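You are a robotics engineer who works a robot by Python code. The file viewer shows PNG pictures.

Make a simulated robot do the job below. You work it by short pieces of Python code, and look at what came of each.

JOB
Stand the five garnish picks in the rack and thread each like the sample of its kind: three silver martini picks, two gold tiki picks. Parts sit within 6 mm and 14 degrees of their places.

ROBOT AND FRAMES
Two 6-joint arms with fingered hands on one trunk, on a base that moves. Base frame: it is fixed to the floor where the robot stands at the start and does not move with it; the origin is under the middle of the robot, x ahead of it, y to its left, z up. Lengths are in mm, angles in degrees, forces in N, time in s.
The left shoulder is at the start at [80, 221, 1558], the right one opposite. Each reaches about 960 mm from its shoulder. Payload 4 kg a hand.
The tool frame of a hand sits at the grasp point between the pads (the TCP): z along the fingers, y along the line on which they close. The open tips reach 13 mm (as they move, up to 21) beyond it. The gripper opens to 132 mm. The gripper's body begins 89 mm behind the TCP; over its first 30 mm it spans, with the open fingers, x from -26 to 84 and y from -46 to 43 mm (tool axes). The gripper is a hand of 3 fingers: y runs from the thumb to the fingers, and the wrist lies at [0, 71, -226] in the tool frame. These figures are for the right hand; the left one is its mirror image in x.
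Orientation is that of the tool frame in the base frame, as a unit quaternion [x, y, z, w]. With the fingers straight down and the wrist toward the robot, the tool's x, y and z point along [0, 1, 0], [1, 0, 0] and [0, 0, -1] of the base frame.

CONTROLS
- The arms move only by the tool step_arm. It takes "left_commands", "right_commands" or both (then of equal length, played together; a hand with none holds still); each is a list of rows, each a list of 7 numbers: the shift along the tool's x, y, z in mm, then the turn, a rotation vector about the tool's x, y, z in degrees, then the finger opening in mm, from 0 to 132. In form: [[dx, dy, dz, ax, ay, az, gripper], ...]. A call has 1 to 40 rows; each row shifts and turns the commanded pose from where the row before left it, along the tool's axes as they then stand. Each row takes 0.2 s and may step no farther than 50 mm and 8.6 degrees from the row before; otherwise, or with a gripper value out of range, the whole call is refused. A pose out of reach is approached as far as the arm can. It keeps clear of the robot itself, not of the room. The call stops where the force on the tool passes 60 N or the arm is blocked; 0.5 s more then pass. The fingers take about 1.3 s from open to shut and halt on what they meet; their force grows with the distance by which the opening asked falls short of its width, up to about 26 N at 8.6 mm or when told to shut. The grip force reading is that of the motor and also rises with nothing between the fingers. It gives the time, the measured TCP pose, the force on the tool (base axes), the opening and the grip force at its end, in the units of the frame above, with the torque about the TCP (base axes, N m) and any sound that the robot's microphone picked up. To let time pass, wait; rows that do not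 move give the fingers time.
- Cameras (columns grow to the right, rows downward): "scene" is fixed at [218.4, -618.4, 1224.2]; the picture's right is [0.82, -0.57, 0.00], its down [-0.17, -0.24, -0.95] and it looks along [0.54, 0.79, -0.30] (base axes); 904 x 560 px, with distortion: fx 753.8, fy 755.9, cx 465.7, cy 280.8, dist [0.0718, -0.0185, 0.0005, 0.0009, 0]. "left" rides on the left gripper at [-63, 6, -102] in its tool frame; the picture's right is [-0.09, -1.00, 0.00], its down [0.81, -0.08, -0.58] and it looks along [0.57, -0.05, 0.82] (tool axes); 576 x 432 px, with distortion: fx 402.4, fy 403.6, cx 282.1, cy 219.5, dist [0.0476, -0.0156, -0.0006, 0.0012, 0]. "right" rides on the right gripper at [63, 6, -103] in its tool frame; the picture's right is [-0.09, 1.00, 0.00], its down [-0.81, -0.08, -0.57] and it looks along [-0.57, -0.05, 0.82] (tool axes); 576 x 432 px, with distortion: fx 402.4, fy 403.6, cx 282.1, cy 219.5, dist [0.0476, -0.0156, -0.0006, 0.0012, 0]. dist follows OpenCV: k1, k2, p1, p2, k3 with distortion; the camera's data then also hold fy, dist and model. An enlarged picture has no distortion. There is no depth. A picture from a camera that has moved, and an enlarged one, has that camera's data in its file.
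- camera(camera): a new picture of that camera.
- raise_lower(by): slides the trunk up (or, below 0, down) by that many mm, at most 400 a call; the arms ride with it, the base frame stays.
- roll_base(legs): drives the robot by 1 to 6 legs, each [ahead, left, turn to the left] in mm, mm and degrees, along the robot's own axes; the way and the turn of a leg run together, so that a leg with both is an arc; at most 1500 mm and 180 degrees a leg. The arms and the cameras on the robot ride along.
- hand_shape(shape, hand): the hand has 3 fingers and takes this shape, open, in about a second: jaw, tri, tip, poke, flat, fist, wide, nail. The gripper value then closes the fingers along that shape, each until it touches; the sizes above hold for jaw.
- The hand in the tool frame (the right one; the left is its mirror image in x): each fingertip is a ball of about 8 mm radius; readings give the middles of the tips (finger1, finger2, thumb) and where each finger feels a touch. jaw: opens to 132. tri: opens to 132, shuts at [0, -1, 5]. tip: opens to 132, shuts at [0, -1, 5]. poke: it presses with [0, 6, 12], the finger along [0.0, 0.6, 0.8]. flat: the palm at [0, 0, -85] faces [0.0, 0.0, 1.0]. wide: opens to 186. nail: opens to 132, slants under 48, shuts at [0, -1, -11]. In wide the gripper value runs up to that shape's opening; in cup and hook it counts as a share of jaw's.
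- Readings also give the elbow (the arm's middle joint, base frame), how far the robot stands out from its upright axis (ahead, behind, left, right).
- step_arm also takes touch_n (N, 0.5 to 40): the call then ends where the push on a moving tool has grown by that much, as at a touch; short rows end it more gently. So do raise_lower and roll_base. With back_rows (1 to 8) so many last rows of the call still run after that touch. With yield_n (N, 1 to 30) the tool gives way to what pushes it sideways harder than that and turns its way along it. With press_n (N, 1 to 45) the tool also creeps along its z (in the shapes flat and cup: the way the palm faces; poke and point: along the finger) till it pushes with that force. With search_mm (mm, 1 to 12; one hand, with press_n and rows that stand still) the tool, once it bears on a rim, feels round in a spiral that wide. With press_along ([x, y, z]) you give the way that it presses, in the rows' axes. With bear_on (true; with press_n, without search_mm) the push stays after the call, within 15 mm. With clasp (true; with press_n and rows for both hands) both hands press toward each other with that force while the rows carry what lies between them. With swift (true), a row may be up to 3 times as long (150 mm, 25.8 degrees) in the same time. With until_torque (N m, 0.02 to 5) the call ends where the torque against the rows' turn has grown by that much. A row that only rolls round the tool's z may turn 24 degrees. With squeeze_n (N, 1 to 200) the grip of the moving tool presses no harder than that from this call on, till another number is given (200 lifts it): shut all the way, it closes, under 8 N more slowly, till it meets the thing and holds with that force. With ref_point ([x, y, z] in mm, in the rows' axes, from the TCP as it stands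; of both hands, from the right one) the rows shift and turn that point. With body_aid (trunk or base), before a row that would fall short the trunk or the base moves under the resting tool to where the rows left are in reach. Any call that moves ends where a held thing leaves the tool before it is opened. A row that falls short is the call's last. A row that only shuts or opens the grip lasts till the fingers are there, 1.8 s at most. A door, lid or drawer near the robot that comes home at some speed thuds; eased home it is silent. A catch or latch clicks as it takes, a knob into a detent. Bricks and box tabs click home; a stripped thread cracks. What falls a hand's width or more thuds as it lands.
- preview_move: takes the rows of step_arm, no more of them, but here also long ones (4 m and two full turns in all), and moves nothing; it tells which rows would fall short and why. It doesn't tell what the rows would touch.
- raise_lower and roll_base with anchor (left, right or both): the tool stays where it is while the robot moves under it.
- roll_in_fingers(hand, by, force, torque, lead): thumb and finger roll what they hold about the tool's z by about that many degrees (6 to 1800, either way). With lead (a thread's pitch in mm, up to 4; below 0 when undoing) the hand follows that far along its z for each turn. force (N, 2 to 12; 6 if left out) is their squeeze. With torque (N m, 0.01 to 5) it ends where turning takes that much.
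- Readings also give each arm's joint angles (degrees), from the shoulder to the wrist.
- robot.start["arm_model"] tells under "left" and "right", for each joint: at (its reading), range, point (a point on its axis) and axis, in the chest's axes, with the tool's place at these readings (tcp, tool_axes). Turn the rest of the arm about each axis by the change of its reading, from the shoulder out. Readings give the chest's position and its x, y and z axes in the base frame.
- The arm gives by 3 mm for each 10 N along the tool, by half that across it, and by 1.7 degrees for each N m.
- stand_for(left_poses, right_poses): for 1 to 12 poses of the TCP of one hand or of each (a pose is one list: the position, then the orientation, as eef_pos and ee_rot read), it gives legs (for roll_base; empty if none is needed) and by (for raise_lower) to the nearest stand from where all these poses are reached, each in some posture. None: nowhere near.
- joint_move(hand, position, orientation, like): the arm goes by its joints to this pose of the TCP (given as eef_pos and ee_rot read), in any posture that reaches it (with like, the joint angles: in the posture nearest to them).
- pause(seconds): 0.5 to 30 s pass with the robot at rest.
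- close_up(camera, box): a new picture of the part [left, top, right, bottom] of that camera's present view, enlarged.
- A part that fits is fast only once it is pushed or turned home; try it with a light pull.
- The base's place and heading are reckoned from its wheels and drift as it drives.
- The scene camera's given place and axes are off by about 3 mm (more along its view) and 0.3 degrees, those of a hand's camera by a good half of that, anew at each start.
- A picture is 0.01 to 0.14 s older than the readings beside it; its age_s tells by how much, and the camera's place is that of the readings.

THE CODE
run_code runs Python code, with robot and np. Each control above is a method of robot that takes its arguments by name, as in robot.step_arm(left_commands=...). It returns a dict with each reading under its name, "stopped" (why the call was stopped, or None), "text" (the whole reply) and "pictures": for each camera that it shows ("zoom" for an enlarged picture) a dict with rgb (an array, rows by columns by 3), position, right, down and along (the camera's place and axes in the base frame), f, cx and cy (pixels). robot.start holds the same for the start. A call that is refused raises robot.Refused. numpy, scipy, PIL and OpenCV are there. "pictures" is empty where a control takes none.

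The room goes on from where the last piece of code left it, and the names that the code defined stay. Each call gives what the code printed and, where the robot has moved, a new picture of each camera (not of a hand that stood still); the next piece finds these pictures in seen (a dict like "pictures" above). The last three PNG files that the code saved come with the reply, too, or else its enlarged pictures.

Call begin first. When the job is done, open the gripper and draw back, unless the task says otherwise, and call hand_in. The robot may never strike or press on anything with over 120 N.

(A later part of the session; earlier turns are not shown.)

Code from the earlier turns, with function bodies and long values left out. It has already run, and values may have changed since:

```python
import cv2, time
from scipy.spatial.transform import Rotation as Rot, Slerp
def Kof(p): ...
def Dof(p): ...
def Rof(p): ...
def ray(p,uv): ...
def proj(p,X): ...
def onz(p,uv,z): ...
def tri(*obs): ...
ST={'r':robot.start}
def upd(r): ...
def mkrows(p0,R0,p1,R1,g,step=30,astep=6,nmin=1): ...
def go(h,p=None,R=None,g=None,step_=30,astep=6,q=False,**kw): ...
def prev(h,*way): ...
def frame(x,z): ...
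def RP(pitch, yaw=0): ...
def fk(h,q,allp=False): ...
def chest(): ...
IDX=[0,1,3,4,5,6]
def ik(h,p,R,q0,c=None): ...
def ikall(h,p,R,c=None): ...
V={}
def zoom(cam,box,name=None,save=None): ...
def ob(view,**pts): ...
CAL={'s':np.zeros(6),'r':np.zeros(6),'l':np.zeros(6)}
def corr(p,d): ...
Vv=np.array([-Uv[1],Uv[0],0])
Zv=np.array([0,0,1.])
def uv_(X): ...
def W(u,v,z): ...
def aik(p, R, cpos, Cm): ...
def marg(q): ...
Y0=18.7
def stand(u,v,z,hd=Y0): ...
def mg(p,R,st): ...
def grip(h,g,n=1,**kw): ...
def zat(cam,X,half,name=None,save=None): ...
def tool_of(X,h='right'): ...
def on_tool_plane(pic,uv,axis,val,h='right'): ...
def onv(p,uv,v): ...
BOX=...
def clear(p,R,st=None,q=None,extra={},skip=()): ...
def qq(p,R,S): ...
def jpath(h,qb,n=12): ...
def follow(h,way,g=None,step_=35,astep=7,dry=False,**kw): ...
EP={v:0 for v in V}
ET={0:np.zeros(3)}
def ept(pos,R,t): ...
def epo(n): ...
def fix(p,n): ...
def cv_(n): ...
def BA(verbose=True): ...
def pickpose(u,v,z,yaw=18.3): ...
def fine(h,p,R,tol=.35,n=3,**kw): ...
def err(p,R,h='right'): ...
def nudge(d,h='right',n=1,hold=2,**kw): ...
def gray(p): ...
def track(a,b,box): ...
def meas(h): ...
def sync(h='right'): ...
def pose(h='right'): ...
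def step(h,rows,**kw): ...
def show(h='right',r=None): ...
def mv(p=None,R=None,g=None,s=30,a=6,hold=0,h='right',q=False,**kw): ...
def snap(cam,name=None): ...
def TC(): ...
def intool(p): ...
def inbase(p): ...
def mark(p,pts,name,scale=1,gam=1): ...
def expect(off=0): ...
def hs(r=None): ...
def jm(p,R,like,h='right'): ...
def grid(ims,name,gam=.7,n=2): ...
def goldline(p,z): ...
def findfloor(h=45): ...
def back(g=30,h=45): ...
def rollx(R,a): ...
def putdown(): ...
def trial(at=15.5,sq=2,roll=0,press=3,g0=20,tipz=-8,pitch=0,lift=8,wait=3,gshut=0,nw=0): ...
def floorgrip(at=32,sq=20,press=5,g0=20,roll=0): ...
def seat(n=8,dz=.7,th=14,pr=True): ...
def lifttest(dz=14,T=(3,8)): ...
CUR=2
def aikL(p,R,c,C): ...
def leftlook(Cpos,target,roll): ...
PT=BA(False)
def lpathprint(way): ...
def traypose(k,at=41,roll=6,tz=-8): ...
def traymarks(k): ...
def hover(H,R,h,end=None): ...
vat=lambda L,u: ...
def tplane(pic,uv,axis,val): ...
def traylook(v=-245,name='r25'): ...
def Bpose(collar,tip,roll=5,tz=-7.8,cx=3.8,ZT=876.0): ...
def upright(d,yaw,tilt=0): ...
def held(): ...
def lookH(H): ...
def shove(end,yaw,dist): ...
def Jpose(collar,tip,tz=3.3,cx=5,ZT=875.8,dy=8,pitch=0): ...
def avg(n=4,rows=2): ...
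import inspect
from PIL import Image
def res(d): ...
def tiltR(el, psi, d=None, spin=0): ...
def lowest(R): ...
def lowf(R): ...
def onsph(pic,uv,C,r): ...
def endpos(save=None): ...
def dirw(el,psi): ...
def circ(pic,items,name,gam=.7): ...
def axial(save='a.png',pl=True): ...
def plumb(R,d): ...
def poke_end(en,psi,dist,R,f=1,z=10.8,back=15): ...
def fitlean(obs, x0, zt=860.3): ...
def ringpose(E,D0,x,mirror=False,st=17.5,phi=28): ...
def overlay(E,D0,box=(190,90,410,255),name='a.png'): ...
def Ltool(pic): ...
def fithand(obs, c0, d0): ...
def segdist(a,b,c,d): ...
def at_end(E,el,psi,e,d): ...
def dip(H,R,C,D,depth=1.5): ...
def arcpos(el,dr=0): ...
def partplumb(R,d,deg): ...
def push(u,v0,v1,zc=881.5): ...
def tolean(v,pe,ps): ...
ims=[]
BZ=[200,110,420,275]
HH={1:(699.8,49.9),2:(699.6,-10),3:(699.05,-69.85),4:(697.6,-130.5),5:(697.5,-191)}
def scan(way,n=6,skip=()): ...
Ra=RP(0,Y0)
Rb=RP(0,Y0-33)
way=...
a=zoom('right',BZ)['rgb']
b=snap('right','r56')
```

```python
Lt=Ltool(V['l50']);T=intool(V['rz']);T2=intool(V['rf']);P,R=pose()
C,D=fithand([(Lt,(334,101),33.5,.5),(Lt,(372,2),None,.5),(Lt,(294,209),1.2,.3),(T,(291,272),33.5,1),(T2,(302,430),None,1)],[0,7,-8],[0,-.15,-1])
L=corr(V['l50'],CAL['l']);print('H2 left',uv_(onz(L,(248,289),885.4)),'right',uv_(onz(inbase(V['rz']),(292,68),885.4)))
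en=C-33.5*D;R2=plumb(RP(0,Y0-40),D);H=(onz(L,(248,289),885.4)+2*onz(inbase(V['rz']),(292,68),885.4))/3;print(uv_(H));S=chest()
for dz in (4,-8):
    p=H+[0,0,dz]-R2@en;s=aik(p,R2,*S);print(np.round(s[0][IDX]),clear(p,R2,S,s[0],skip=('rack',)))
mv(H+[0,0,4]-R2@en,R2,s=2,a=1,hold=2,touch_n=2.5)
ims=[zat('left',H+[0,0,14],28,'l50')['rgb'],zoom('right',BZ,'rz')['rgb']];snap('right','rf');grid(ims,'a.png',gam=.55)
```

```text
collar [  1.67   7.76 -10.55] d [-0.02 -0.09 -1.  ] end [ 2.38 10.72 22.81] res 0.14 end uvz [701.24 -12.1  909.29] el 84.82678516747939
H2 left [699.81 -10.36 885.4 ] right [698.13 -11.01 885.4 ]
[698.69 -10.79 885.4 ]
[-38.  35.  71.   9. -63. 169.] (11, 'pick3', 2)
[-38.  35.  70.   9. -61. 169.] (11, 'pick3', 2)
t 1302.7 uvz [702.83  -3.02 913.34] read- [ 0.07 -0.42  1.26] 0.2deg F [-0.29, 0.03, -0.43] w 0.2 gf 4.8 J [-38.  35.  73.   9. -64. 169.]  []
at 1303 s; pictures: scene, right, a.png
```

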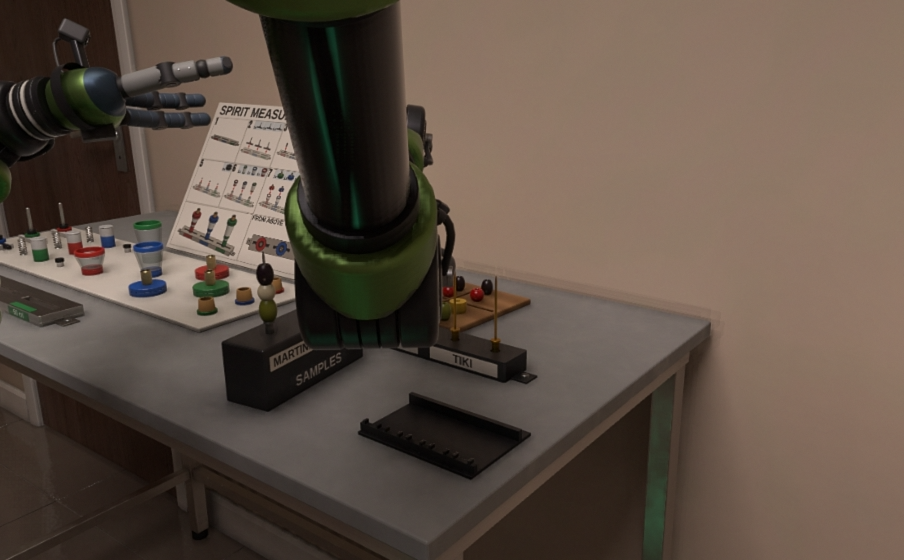

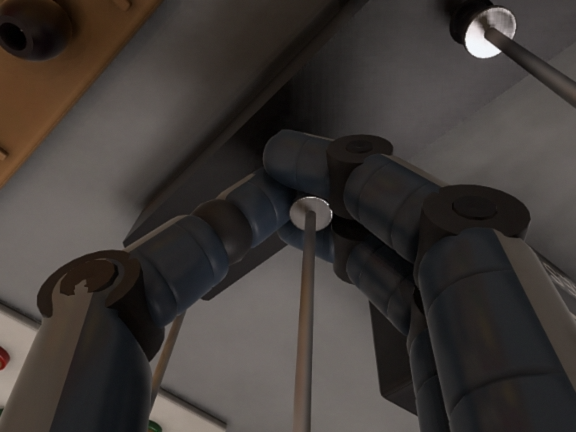

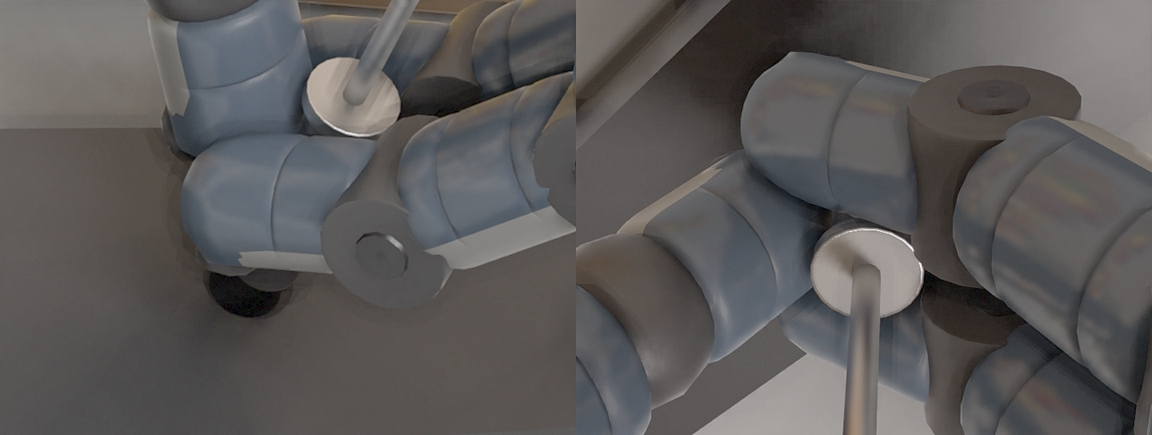

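```python
H=H+Vv*.7
r=mv(H+[0,0,3]-R2@en,R2,s=1,hold=1,q=True)
r=mv(H+[0,0,-3]-R2@en,R2,s=1,hold=2,touch_n=2);hs();ims=[zat('left',H+[0,0,14],28,'l50')['rgb']]
if not r['stopped']:
    r=mv(H+[0,0,-7]-R2@en,R2,s=1,hold=2,touch_n=2);hs();ims.append(zat('left',H+[0,0,14],28,'l50')['rgb'])
ims.append(zoom('right',BZ,'rz')['rgb']);grid(ims,'a.png',gam=.55)
```

```text
t 1305.4 uvz [702.94  -2.19 905.95] read- [ 0.7   0.3  -0.95] 0.3deg F [-0.01, 0.16, -0.09] w 0.2 gf 4.7 J [-38.  34.  72.   9. -62. 169.]  []
w 0.2 gf 4.7 tips [[12.2, 3.8, 4.3], [-12.0, 5.5, 4.5], [-0.2, -4.2, 2.8]] touch None F [-0.01, 0.16, -0.09] 
t 1306.8 uvz [702.75  -2.1  902.05] read- [-0.38  0.84 -0.35] 0.3deg F [0.66, 0.46, 0.03] w 0.2 gf 3.2 J [-38.  34.  72.   9. -61. 169.]  []
w 0.2 gf 3.2 tips [[12.2, 3.8, 4.3], [-12.0, 5.5, 4.5], [-0.2, -4.2, 2.8]] touch None F [0.66, 0.46, 0.03]
at 1307 s; pictures: scene, right, a.png
```

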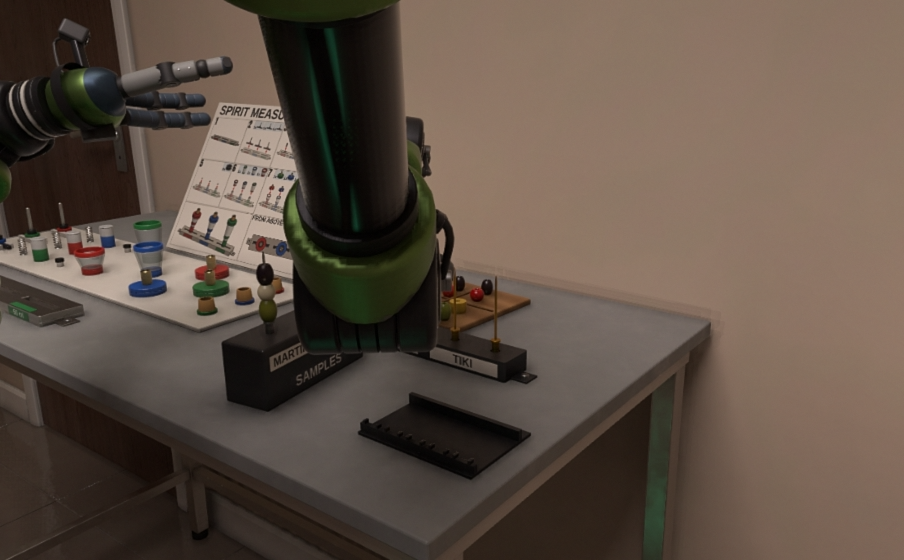

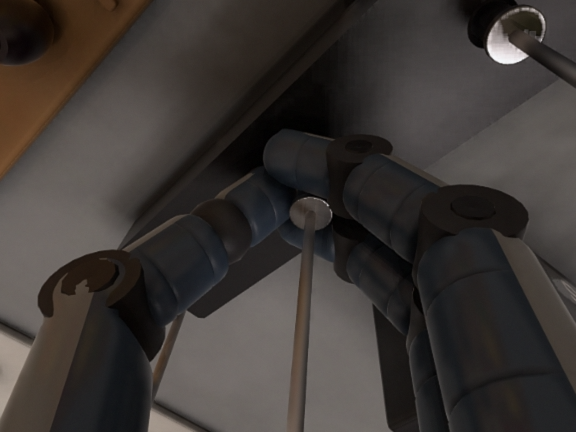

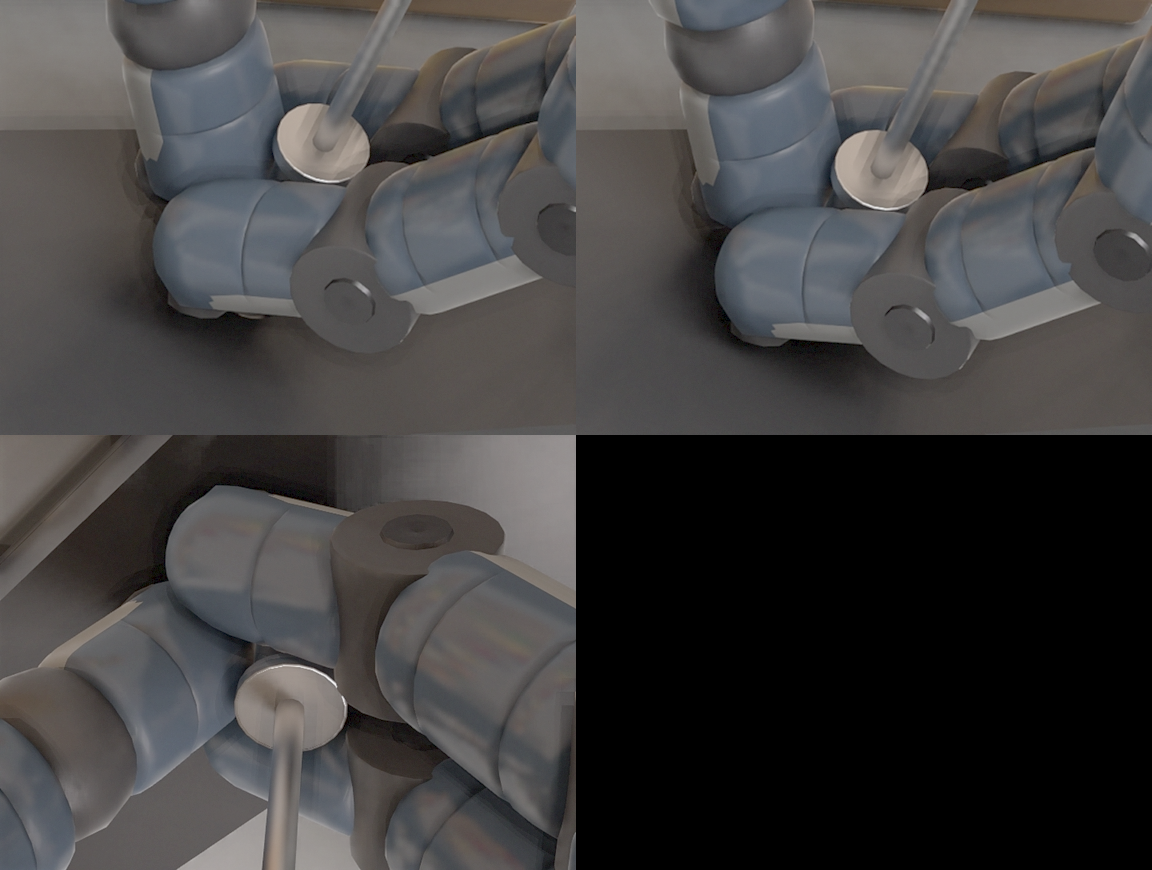

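```python
ims=[]
for g in (5,10,15,20,24):
    d=R2.T@np.array([0,0,.5]);r=step('right',[[*d,0,0,0,g],[0,0,0,0,0,0,g],[0,0,0,0,0,0,g]]);print(g,r['right_mean force'],r.get('right_touch'),r['stopped'])
    if g>5: ims.append(zat('left',H+[0,0,14],28)['rgb'])
grid(ims,'a.png',gam=.55)
```

```text
5 [1.04, 0.39, 0.34] [[4.7, 11.5, 4.8], [-4.4, 11.6, 4.2], None] None
10 [-0.02, -0.5, 0.05] [[5.2, 11.5, 4.0], None, None] None
15 [0.11, -0.2, -0.47] None None
20 [0.14, 0.23, 0.09] None None
24 [-0.16, 0.27, -0.18] None None
at 1312 s; pictures: scene, right, a.png
```

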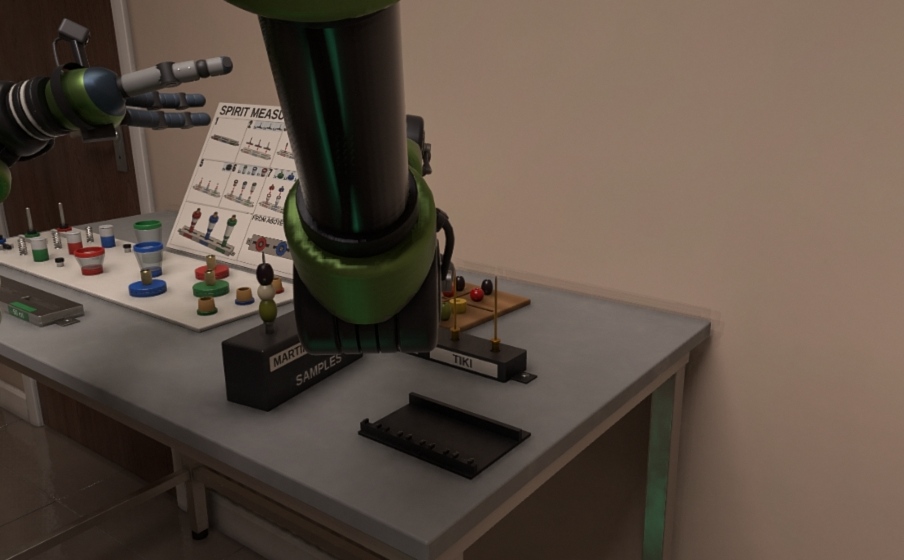

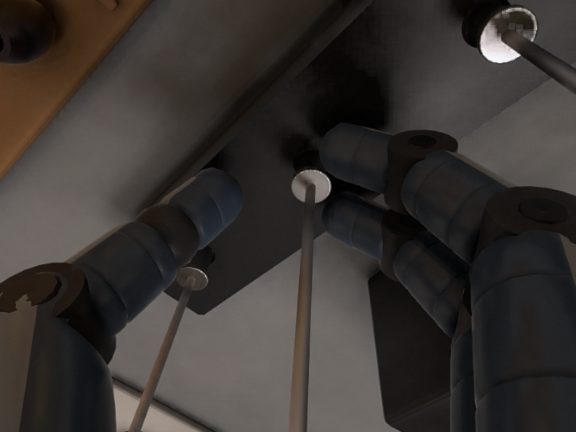

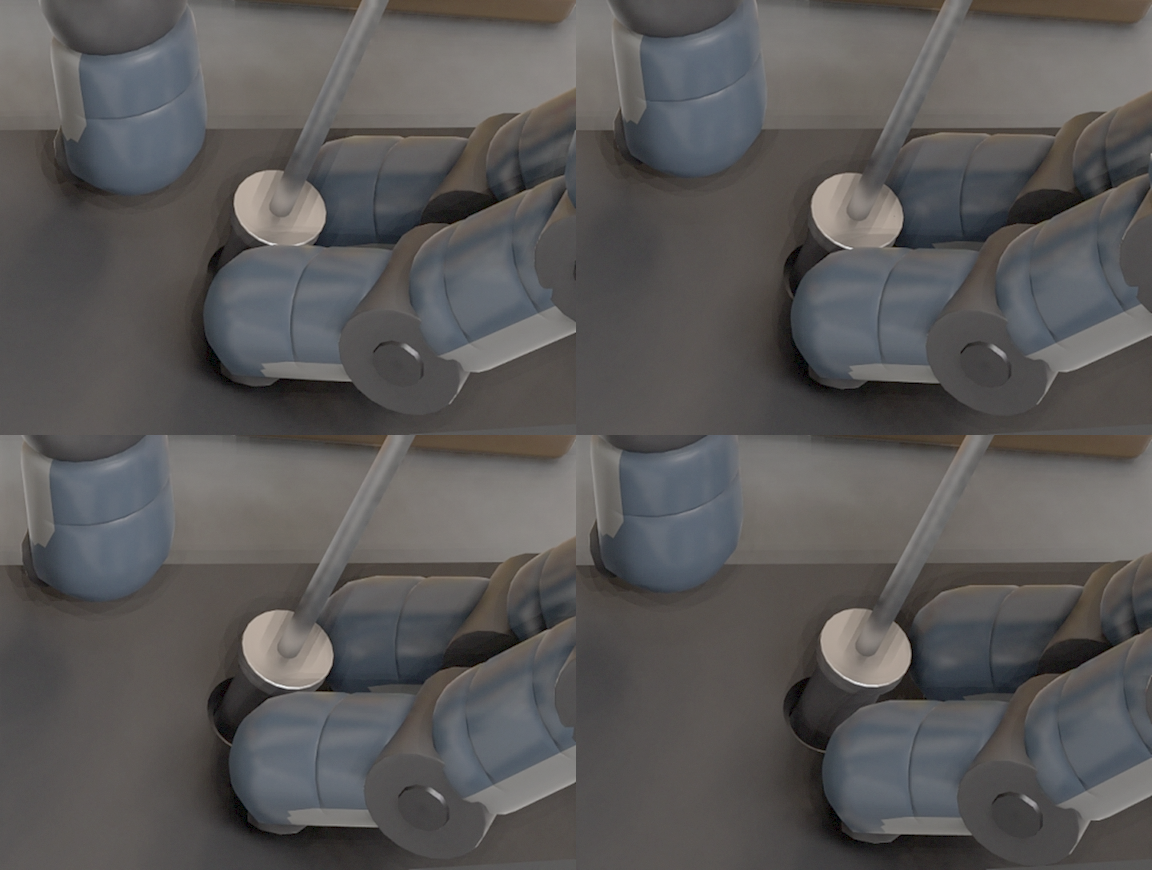

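```python
nudge(R2@[0,3,0]+[0,0,2]);mv(pose()[0]+[0,0,115],s=12,touch_n=2.5)
BOX['pick2']=[HH[2][0]-3,HH[2][0]+3,HH[2][1]-3,HH[2][1]+3,887,984]
way=[(W(760,-60,1030),RP(0,Y0-10)),(W(800,-200,1030),RP(0,Y0))];scan(way)
follow('right',way,step_=20,astep=4);nudge([0,0,0])
snap('scene','s60');zat('scene',W(698,-70,925),85,'s61','a.png');zat('scene',W(550,-7,975),65,'s62','b.png');zoom('left',[20,190,380,430],'l60','c.png');
```

```text
t 1318.1 uvz [ 700.77   -4.36 1021.28] read- [-0.03 -0.47  0.42] 0.1deg F [-0.4, -1.2, 0.2] w 23.1 gf 0.0 J [-38.  40.  83.   8. -78. 172.]  []
[ 760.  -60. 1030.] (42, 'pick3', 0) margin 7
[ 800. -200. 1030.] (68, 'pick4', 1) margin 14
t 1321.9 uvz [ 799.39 -200.19 1030.12] read- [-0.92 -0.29  0.18] 0.3deg F [-0.1, -0.4, 0.8] w 23.2 gf 0.0 J [ -15.   48.   71.   39. -102.  121.]  []
at 1323 s; pictures: scene, right, a.png, b.png, c.png
```

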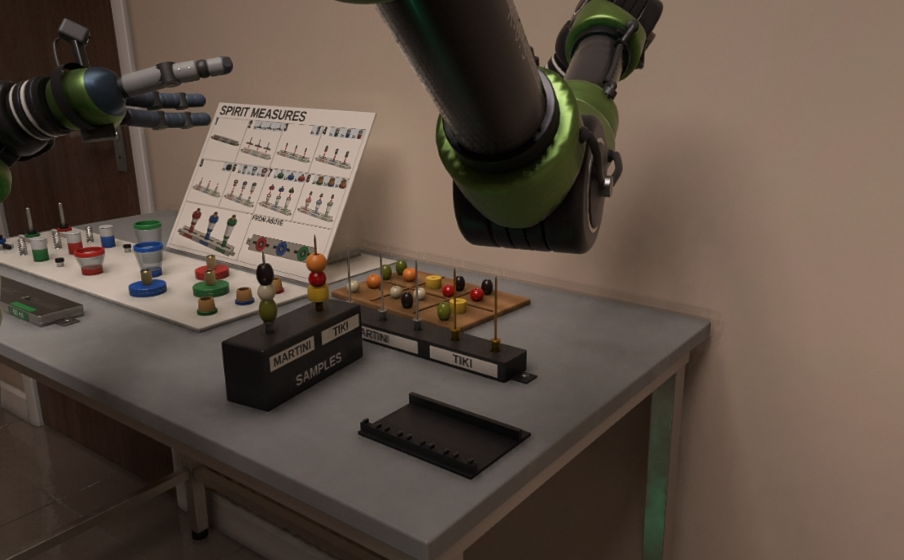

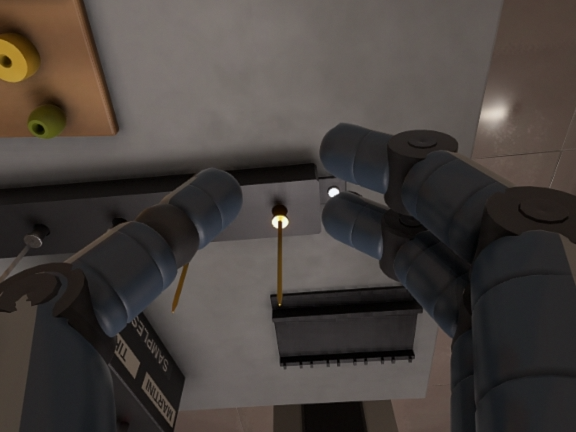

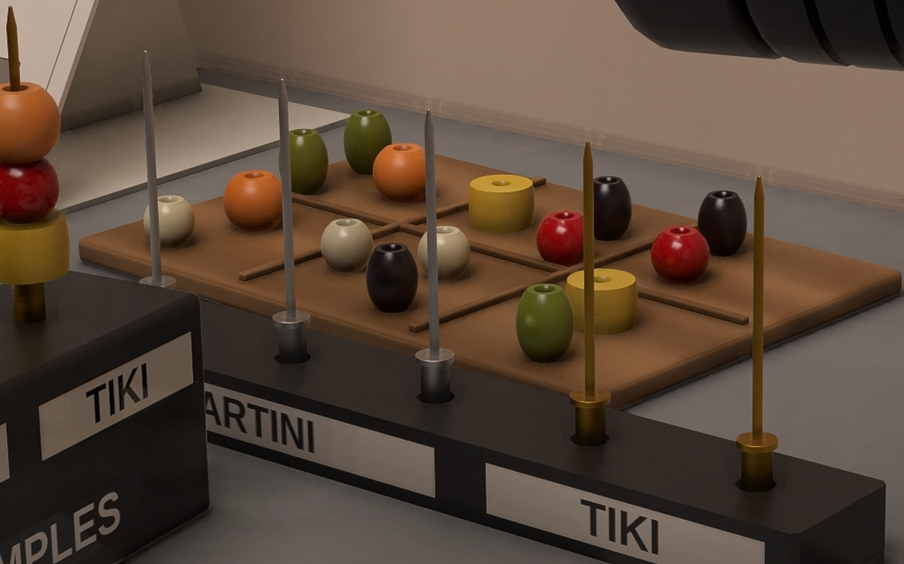

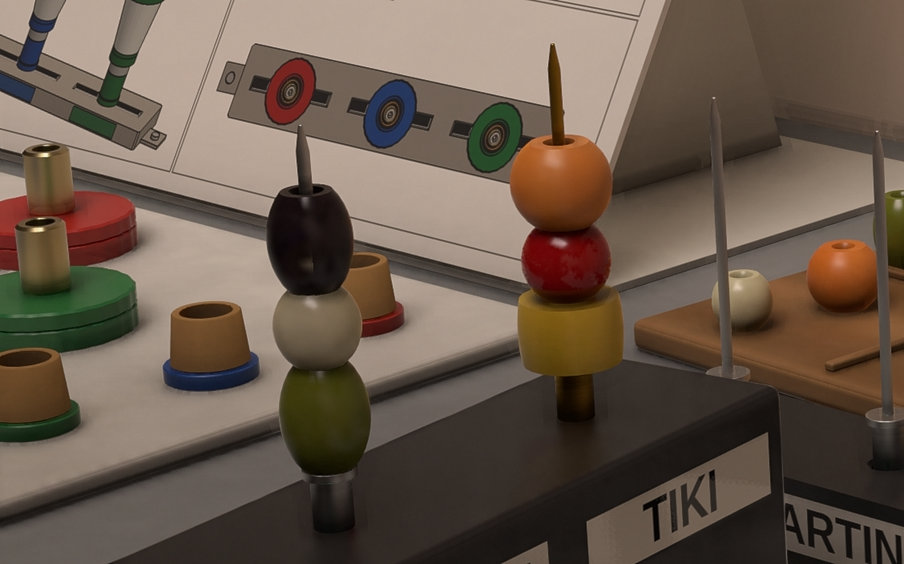

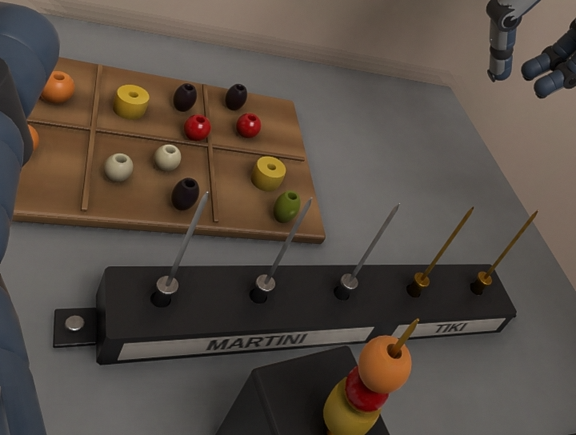

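```python
Ls=corr(V['l60'],CAL['l']);Sc=corr(V['s61'],CAL['s'])
EP['s61']=CUR
for k,a,b in ((1,(207,192),(146,50)),(2,(311,198),(282,78)),(3,(398,204),(429,107)),(4,(473,207),(587,141)),(5,(537,211),(759,175))):
    X,e=tri((Ls,a),(Sc,b));print(k,uv_(X),e[0])
print('collars',[np.round(uv_(tri((Ls,a),(Sc,b))[0]),1) for a,b in (((168,285),(157,282)),((265,283),(291,316)),((349,282),(434,354)),((421,281),(590,397)),((485,279),(757,439)))])
for a in ((98,65),(85,208),(206,85),(216,221),(35,125),(304,160),(324,238),(293,101)): print(a,np.round(uv_(onz(Ls,a,873))))
for k,w in (('G3',57),('P2',69),('C2',60),('B3',51),('W2',52),('O2',59),('B2',49)):
    d=(PT[k]-Sc['position'])@Sc['along'];print(k,round(w*d/Sc['f'],1),np.round(proj(Sc,PT[k])))
```

```text
1 [694.75  52.07 981.12] 1.3611083222496172
2 [694.39  -7.25 981.23] 1.3349844457985618
3 [694.03 -66.56 981.2 ] 0.7796354182483893
4 [ 694.12 -126.23  981.26] 1.3378136989899247
5 [ 694.09 -185.86  981.26] 0.9326658045568816
collars [array([694.7,  51.8, 903.1]), array([694.8,  -7.2, 903.3]), array([694.1, -66.7, 903.4]), array([ 694.1, -126.5,  902.7]), array([ 693.8, -186.4,  903.6])]
(98, 65) [940.  79. 873.]
(85, 208) [781.  89. 873.]
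(206, 85) [934. -10. 873.]
(216, 221) [773.   3. 873.]
(35, 125) [857. 121. 873.]
(304, 160) [846. -85. 873.]
(324, 238) [759. -80. 873.]
(293, 101) [928. -94. 873.]
G3 18.8 [556. 290.]
P2 23.5 [613. 281.]
C2 21.3 [692. 232.]
B3 17.6 [403. 249.]
W2 18.7 [358. 224.]
O2 22.2 [266. 176.]
B2 17.9 [735. 196.]
at 1323 s; pictures: none, as the robot has not moved
```

```python
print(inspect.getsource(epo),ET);del EP['s61']
Sc=cv_('s61');print([ (k,np.round(proj(Sc,PT[k]))) for k in ('G3','B3','P2','B2')])
for k,a,b in ((1,(207,192),(146,50)),(2,(311,198),(282,78)),(3,(398,204),(429,107)),(4,(473,207),(587,141)),(5,(537,211),(759,175))):
    X,e=tri((Ls,a),(Sc,b));print(k,uv_(X),e[0])
GR_={'G':(9.3,24),'B':(9,24),'W':(9.4,17.5),'C':(10.5,19),'O':(11.2,21),'P':(11.8,16.5)}
GN=['G1','G2','G3','W1','W2','W3','B1','B2','B3','P1','P2','C1','C2','O1','O2']
S=chest()
for k in GN:
    ok=[]
    for yaw in range(-60,30,10):
        R=RP(0,Y0+yaw);s=aik(np.array([*PT[k][:2],885]),R,*S)
        if s and marg(s[0])>3 and s[0][3]>20: ok.append(yaw)
    print(k,np.round(uv_(PT[k])),ok)
```

```text
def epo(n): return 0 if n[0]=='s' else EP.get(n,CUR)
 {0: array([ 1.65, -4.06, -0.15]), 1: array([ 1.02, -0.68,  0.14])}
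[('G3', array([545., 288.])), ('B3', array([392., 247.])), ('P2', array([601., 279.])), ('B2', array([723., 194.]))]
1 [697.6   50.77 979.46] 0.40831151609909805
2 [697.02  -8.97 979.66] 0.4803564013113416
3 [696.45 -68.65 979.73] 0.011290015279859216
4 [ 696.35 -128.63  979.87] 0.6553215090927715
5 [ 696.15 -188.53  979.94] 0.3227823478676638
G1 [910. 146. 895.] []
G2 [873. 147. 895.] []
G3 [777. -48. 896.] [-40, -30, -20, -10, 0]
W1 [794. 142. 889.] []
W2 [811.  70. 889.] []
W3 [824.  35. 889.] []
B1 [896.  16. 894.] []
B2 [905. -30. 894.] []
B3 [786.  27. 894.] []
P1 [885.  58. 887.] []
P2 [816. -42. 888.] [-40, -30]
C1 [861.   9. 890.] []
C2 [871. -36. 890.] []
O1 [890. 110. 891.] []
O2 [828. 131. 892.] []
at 1323 s; pictures: none, as the robot has not moved
```

```python
R=RP(0,Y0-30);g=PT['G3'];p=np.array([g[0],g[1],925])-R@[0,1.8,0]
way=[(W(790,-120,1000),RP(0,Y0-15)),(p+[0,0,40],R),(p,R)];scan(way)
follow('right',way,g=34,step_=15,astep=4);nudge([0,0,0])
snap('right','rf');zat('right',g-[0,0,12],25,'rz','a.png');zat('left',g-[0,0,8],35,'l61','b.png');
```

```text
[ 790. -120. 1000.] (66, 'pick4', 1) margin 17
[778. -46. 965.] (37, 'pick3', 3) margin 20
[778. -46. 925.] (31, 'board', 0) margin 21
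t 1326.1 uvz [778.84 -47.16 925.4 ] read- [ 0.92 -1.51  0.6 ] 0.2deg F [-0.3, -0.4, -0.1] w 32.7 gf 0.1 J [-31.  46.  56.  19. -66. 150.]  []
at 1327 s; pictures: scene, right, a.png, b.png
```

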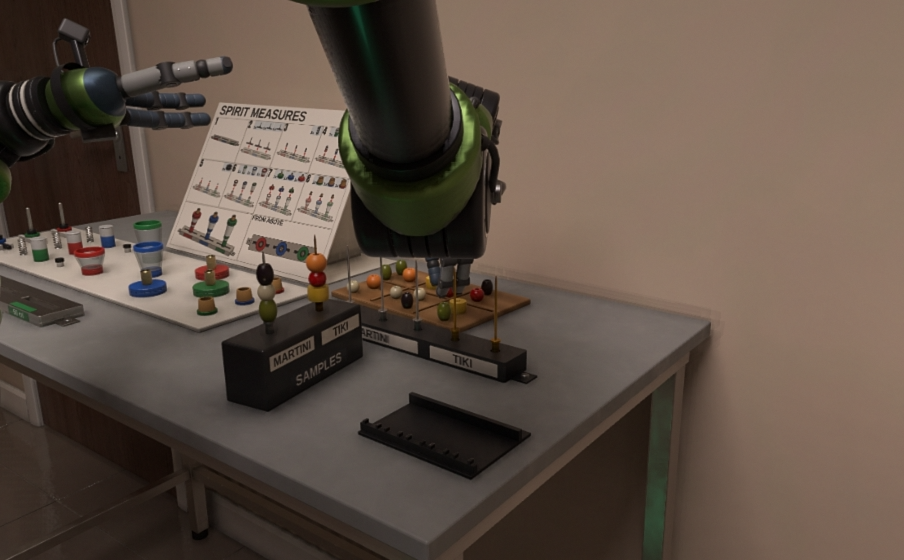

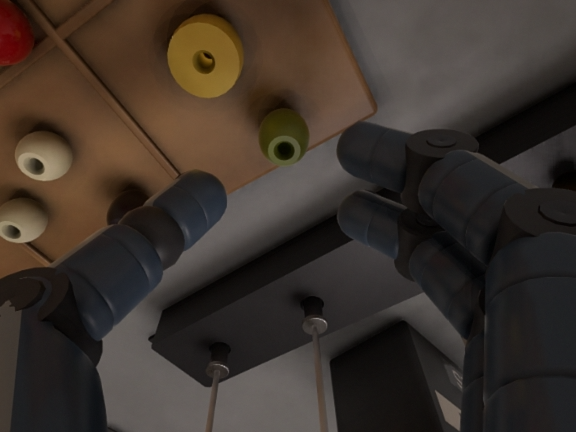

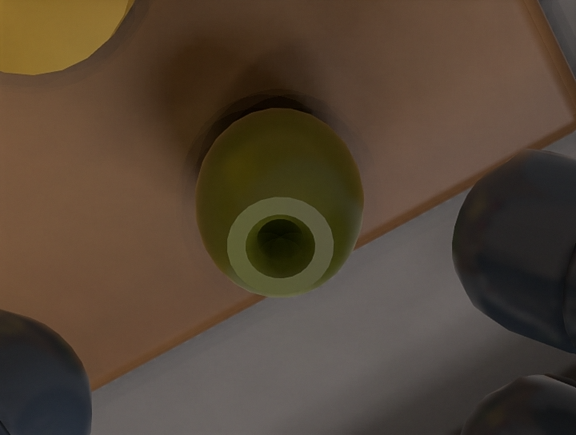

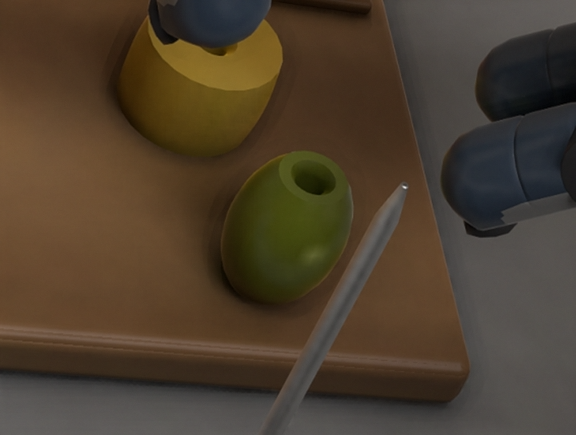

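```python
Z=inbase(V['rz']);L=corr(V['l61'],CAL['l'])
X,e=tri((Z,(280.5,246)),(L,(313,177)));print(uv_(X),e)
d=(X-Z['position'])@Z['along'];print('ring',106*d/Z['f'],'csk',69*d/Z['f'],'bore',45*(d+2)/Z['f'],'body',167*(d+11)/Z['f'])
print(uv_(onz(Z,(280.5,246),894)),uv_(onz(Z,(280.5,246),896)))
# body centre from the widest row
for z in (882,884): print(uv_(onz(Z,(280,200),z)))
```

```text
[779.94 -49.12 895.84] [0.16 0.16]
ring 11.431339311864297 csk 7.441154835081477 bore 4.920723676526976 body 19.39355570049729
[779.3 -48.5 894. ] [780.09 -49.03 896.  ]
[779.37 -48.65 882.  ]
[780.1  -49.13 884.  ]
at 1327 s; pictures: none, as the robot has not moved
```

```python
def outline(top,kind,axis=None):
    # rings of a body of revolution hanging from the top-ring centre
    rb,h,rt=SHAPE[kind];axis=Zv if axis is None else axis;a=np.cross(axis,[1,.3,0]);a/=np.linalg.norm(a);b=np.cross(axis,a);t=np.linspace(0,2*np.pi,48,endpoint=False)[:,None]
    return [top+r*(a*np.cos(t)+b*np.sin(t))-axis*dz for r,dz in ((rt,0),(3.7,0),(rb,h/2))]
SHAPE={'G':(9.7,24,5.7),'B':(9.7,24,5.7),'W':(9.6,17,5.2),'C':(10.5,19,5.2),'O':(11.5,21,5.2),'P':(12,16,11.5)}
def drawg(pic,top,kind,axis=None,gam=.7):
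    im=np.ascontiguousarray((255*(pic['rgb']/255.)**gam).astype('uint8'))
    for ring in outline(top,kind,axis):
        for q in proj(pic,ring[::2]): cv2.circle(im,(int(round(q[0])),int(round(q[1]))),1,(0,255,255),-1)
    return im
GZ=[190,120,390,270]
top=X.copy();R=pose()[1];p=np.array([top[0],top[1],top[2]-12-.5])-R@[0,1.85,4.5]
grip('right',25,3)
r=mv(p,R,s=3,hold=3,touch_n=1.8);hs()
z=zoom('right',GZ,'rz');a=drawg(inbase(z),top,'G');Image.fromarray(a).save('a.png');zat('left',top-[0,0,8],35,'l61','b.png');
```

```text
w 25.6 gf 0.0 tips [[12.3, 21.3, 4.5], [-11.6, 20.7, 4.2], [0.3, -22.7, 4.2]] {} None
t 1331.5 uvz [781.11 -47.51 887.92] read- [1.37 0.03 0.48] 0.1deg F [-0.03, -0.4, -0.34] w 26.0 gf 0.0 J [-30.  46.  48.  20. -60. 147.]  []
w 26.0 gf 0.0 tips [[12.3, 21.3, 4.5], [-12.2, 21.6, 5.4], [0.3, -22.7, 4.2]] touch None F [-0.03, -0.4, -0.34]
at 1332 s; pictures: scene, right, a.png, b.png
```

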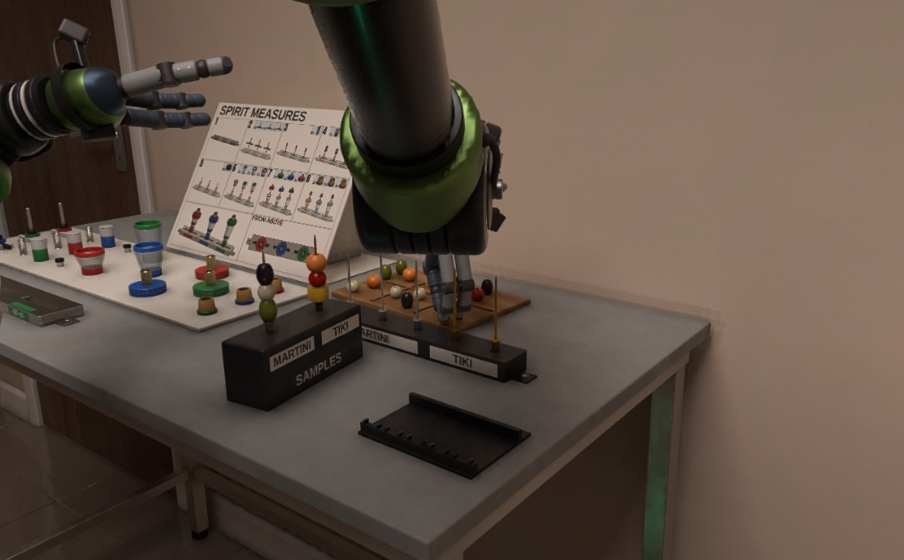

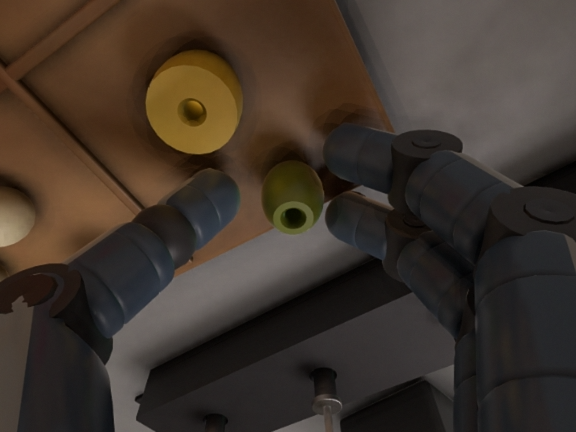

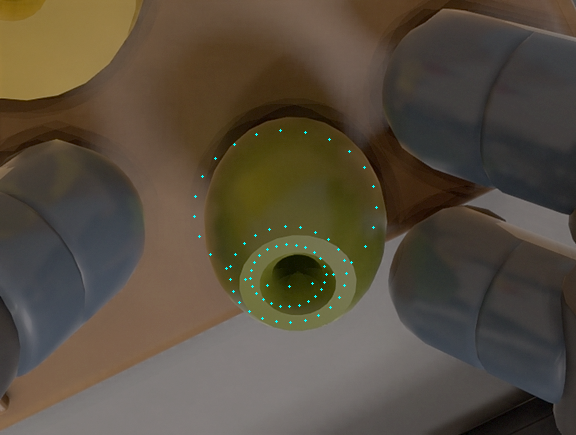

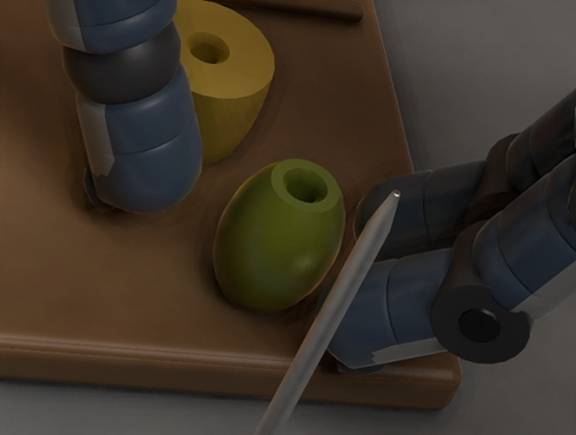

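```python
nudge(R@[-.9,.9,0],hold=2);ims=[zoom('right',GZ)['rgb']]
step('right',[[0,0,0,0,0,0,19]]*2,squeeze_n=3)
step('right',[[0,0,0,0,0,0,0]]*4,squeeze_n=3);hs();ims.append(zoom('right',GZ)['rgb'])
nudge([0,0,3],n=2,hold=2);hs();ims.append(zoom('right',GZ)['rgb'])
upd(robot.pause(seconds=4));hs();ims.append(zoom('right',GZ,'rz')['rgb'])
grid(ims,'a.png');zat('left',top-[0,0,8],35,'l61','b.png');
```

```text
w 11.3 gf 2.7 tips [[12.3, 11.0, 5.6], [-11.7, 14.2, 5.9], [0.0, -16.1, 4.7]] touch [[5.6, 7.5, 6.1], [-9.2, 7.9, 5.6], [-1.2, -9.5, 5.6]] F [-0.05, 0.0, 0.24] 
w 11.3 gf 2.9 tips [[11.8, 10.1, 5.1], [-11.7, 14.2, 5.9], [0.0, -16.1, 4.7]] touch [[5.2, 7.7, 5.2], [-9.2, 8.0, 5.6], [-0.7, -9.7, 5.4]] F [-0.34, -0.24, -0.12] 
w 11.5 gf 3.3 tips [[11.8, 10.1, 5.1], [-12.4, 13.7, 4.9], [0.0, -16.1, 4.7]] touch [[4.5, 7.4, 5.1], [-10.0, 7.8, 5.5], [-1.2, -9.0, 4.8]] F [-0.14, 0.09, -0.12]
at 1340 s; pictures: scene, right, a.png, b.png
```

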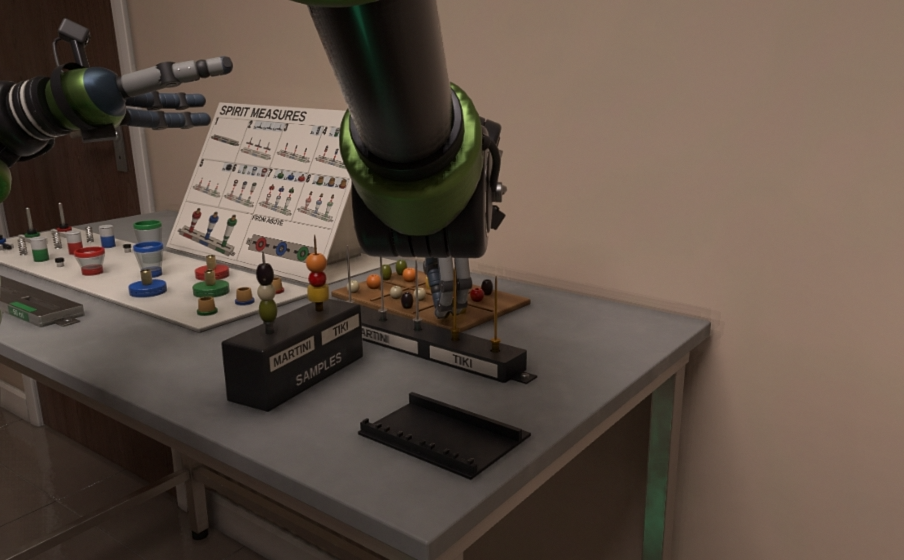

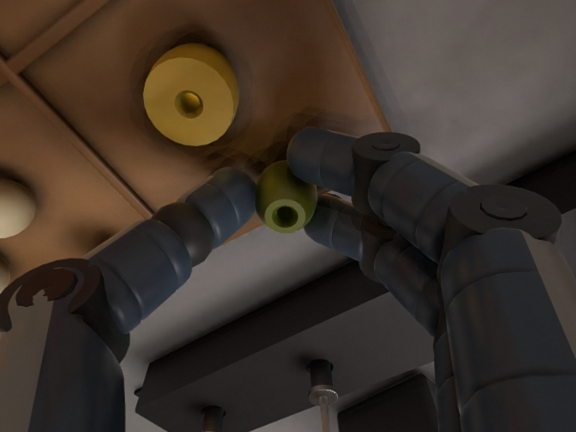

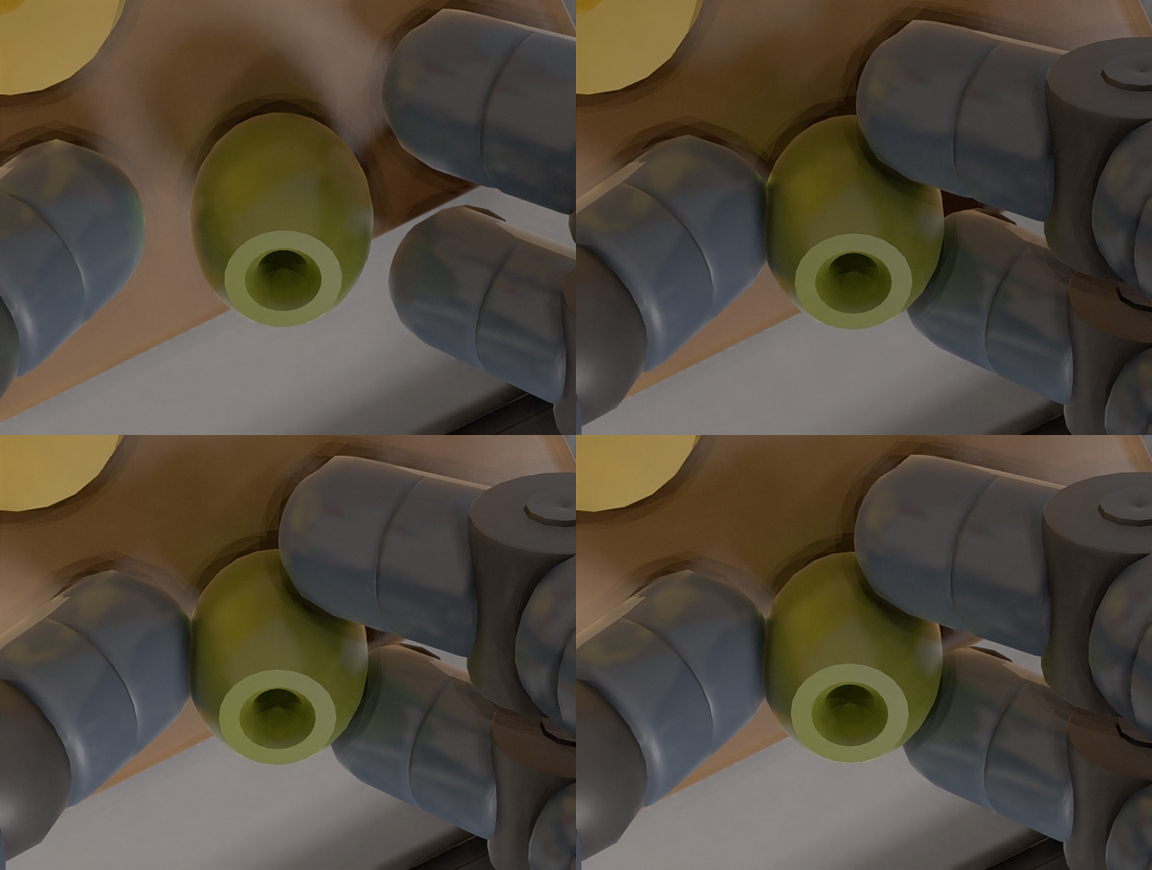

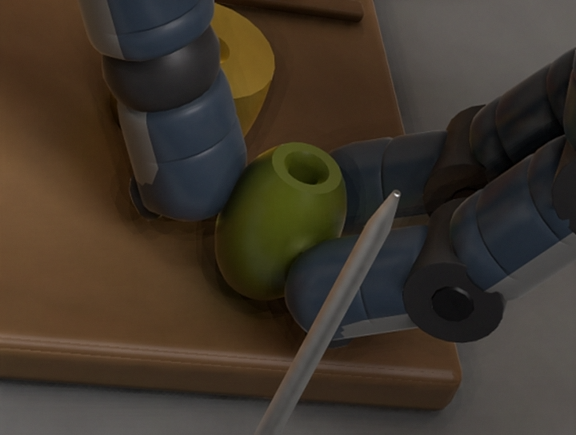

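```python
T=intool(V['rz']);gt=tplane(T,(274,279),2,-5.9);print(gt)
Lt=Ltool(V['l61']);print(tri((T,(274,279)),(Lt,(306,167))))
TIP={k:W(HH[k][0]-.4,HH[k][1],978) for k in HH}
gb=gt+[0,0,24];R=RP(0,Y0-35);P,_=pose()
way=[(P+[0,0,60],pose()[1]),(W(770,-52,1022),R),(TIP[3]+[0,0,26]-R@gb,R)];scan(way)
follow('right',way,step_=12,astep=3);nudge([0,0,0]);hs()
snap('right','rf');zoom('right',[170,90,410,270],'rz','a.png');zat('left',TIP[3]+[0,0,18],35,'l61','b.png');snap('scene','s63');
```

```text
[-1.87  0.53 -5.9 ]
(array([ 0.1 ,  0.41, -8.73]), array([0.27, 0.27]))
[780. -48. 951.] (7, 'board', 0) margin 22
[ 770.  -52. 1022.] (36, 'pick3', 3) margin 13
[ 700.  -70. 1022.] (41, 'pick3', 1) margin 9
t 1344.4 uvz [ 700.53  -70.85 1021.7 ] read- [ 0.07 -0.54 -0.6 ] 0.2deg F [0.9, 0.0, -0.2] w 11.5 gf 2.8 J [-33.  38.  88.  13. -88. 164.]  []
w 10.9 gf 3.0 tips [[11.8, 10.1, 5.1], [-11.5, 13.8, 5.8], [0.3, -15.1, 4.3]] touch [[6.4, 6.9, 5.9], [-8.5, 7.7, 6.4], [-0.2, -7.8, 6.1]] F [0.28, 0.07, -0.05]
at 1345 s; pictures: scene, right, a.png, b.png
```

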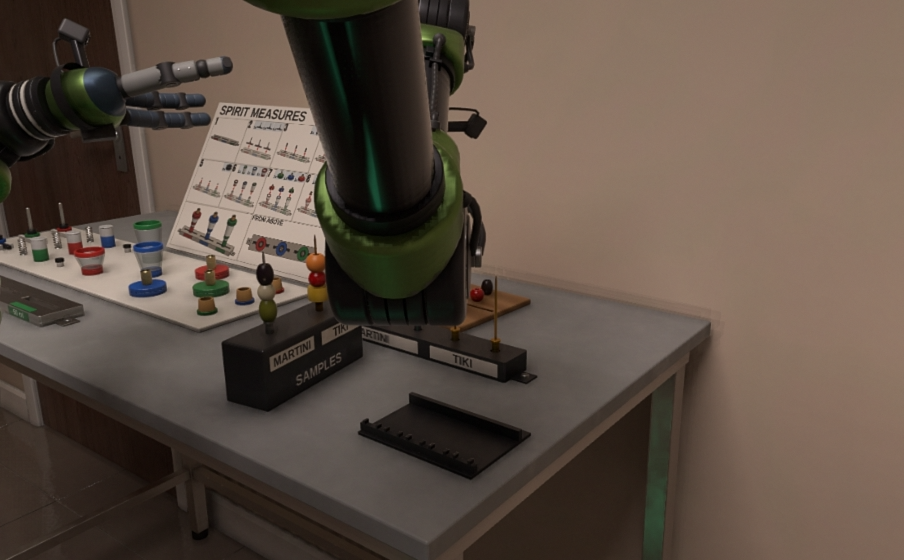

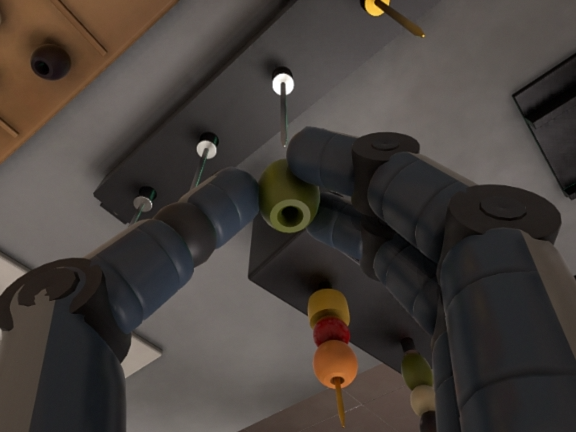

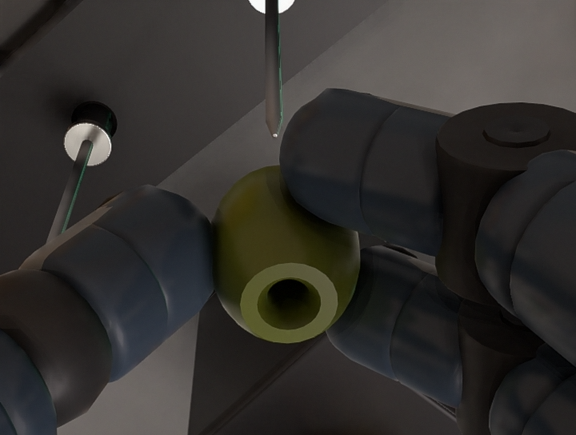

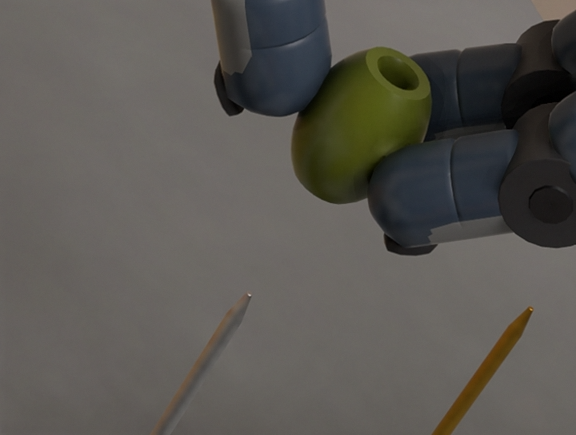

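```python
Z=inbase(V['rz']);L=corr(V['l61'],CAL['l']);P,R=pose()
tt,e1=tri((Z,(289,303)),(L,(398,73)));tp,e2=tri((Z,(275.5,135)),(L,(249,295)));gc,e3=tri((Z,(286,251)),(L,(361,126)))
print(uv_(tt),e1[0],uv_(gc),e3[0],uv_(tp),e2[0]);print('tool',R.T@(tt-P),R.T@(gc-P),R.T@(tp-P))
grid([drawg(Z,tt,'G'),drawg(L,tt,'G')],'a.png',gam=1)
```

```text
[ 698.7   -72.53 1029.51] 0.35289543347649227 [ 698.77  -72.21 1017.61] 0.16224195183492623 [697.94 -70.38 979.  ] 0.17042623642875282
tool [-0.54  2.45 -7.81] [-0.65  2.12  4.09] [-2.36  1.03 42.7 ]
at 1345 s; pictures: a.png
```

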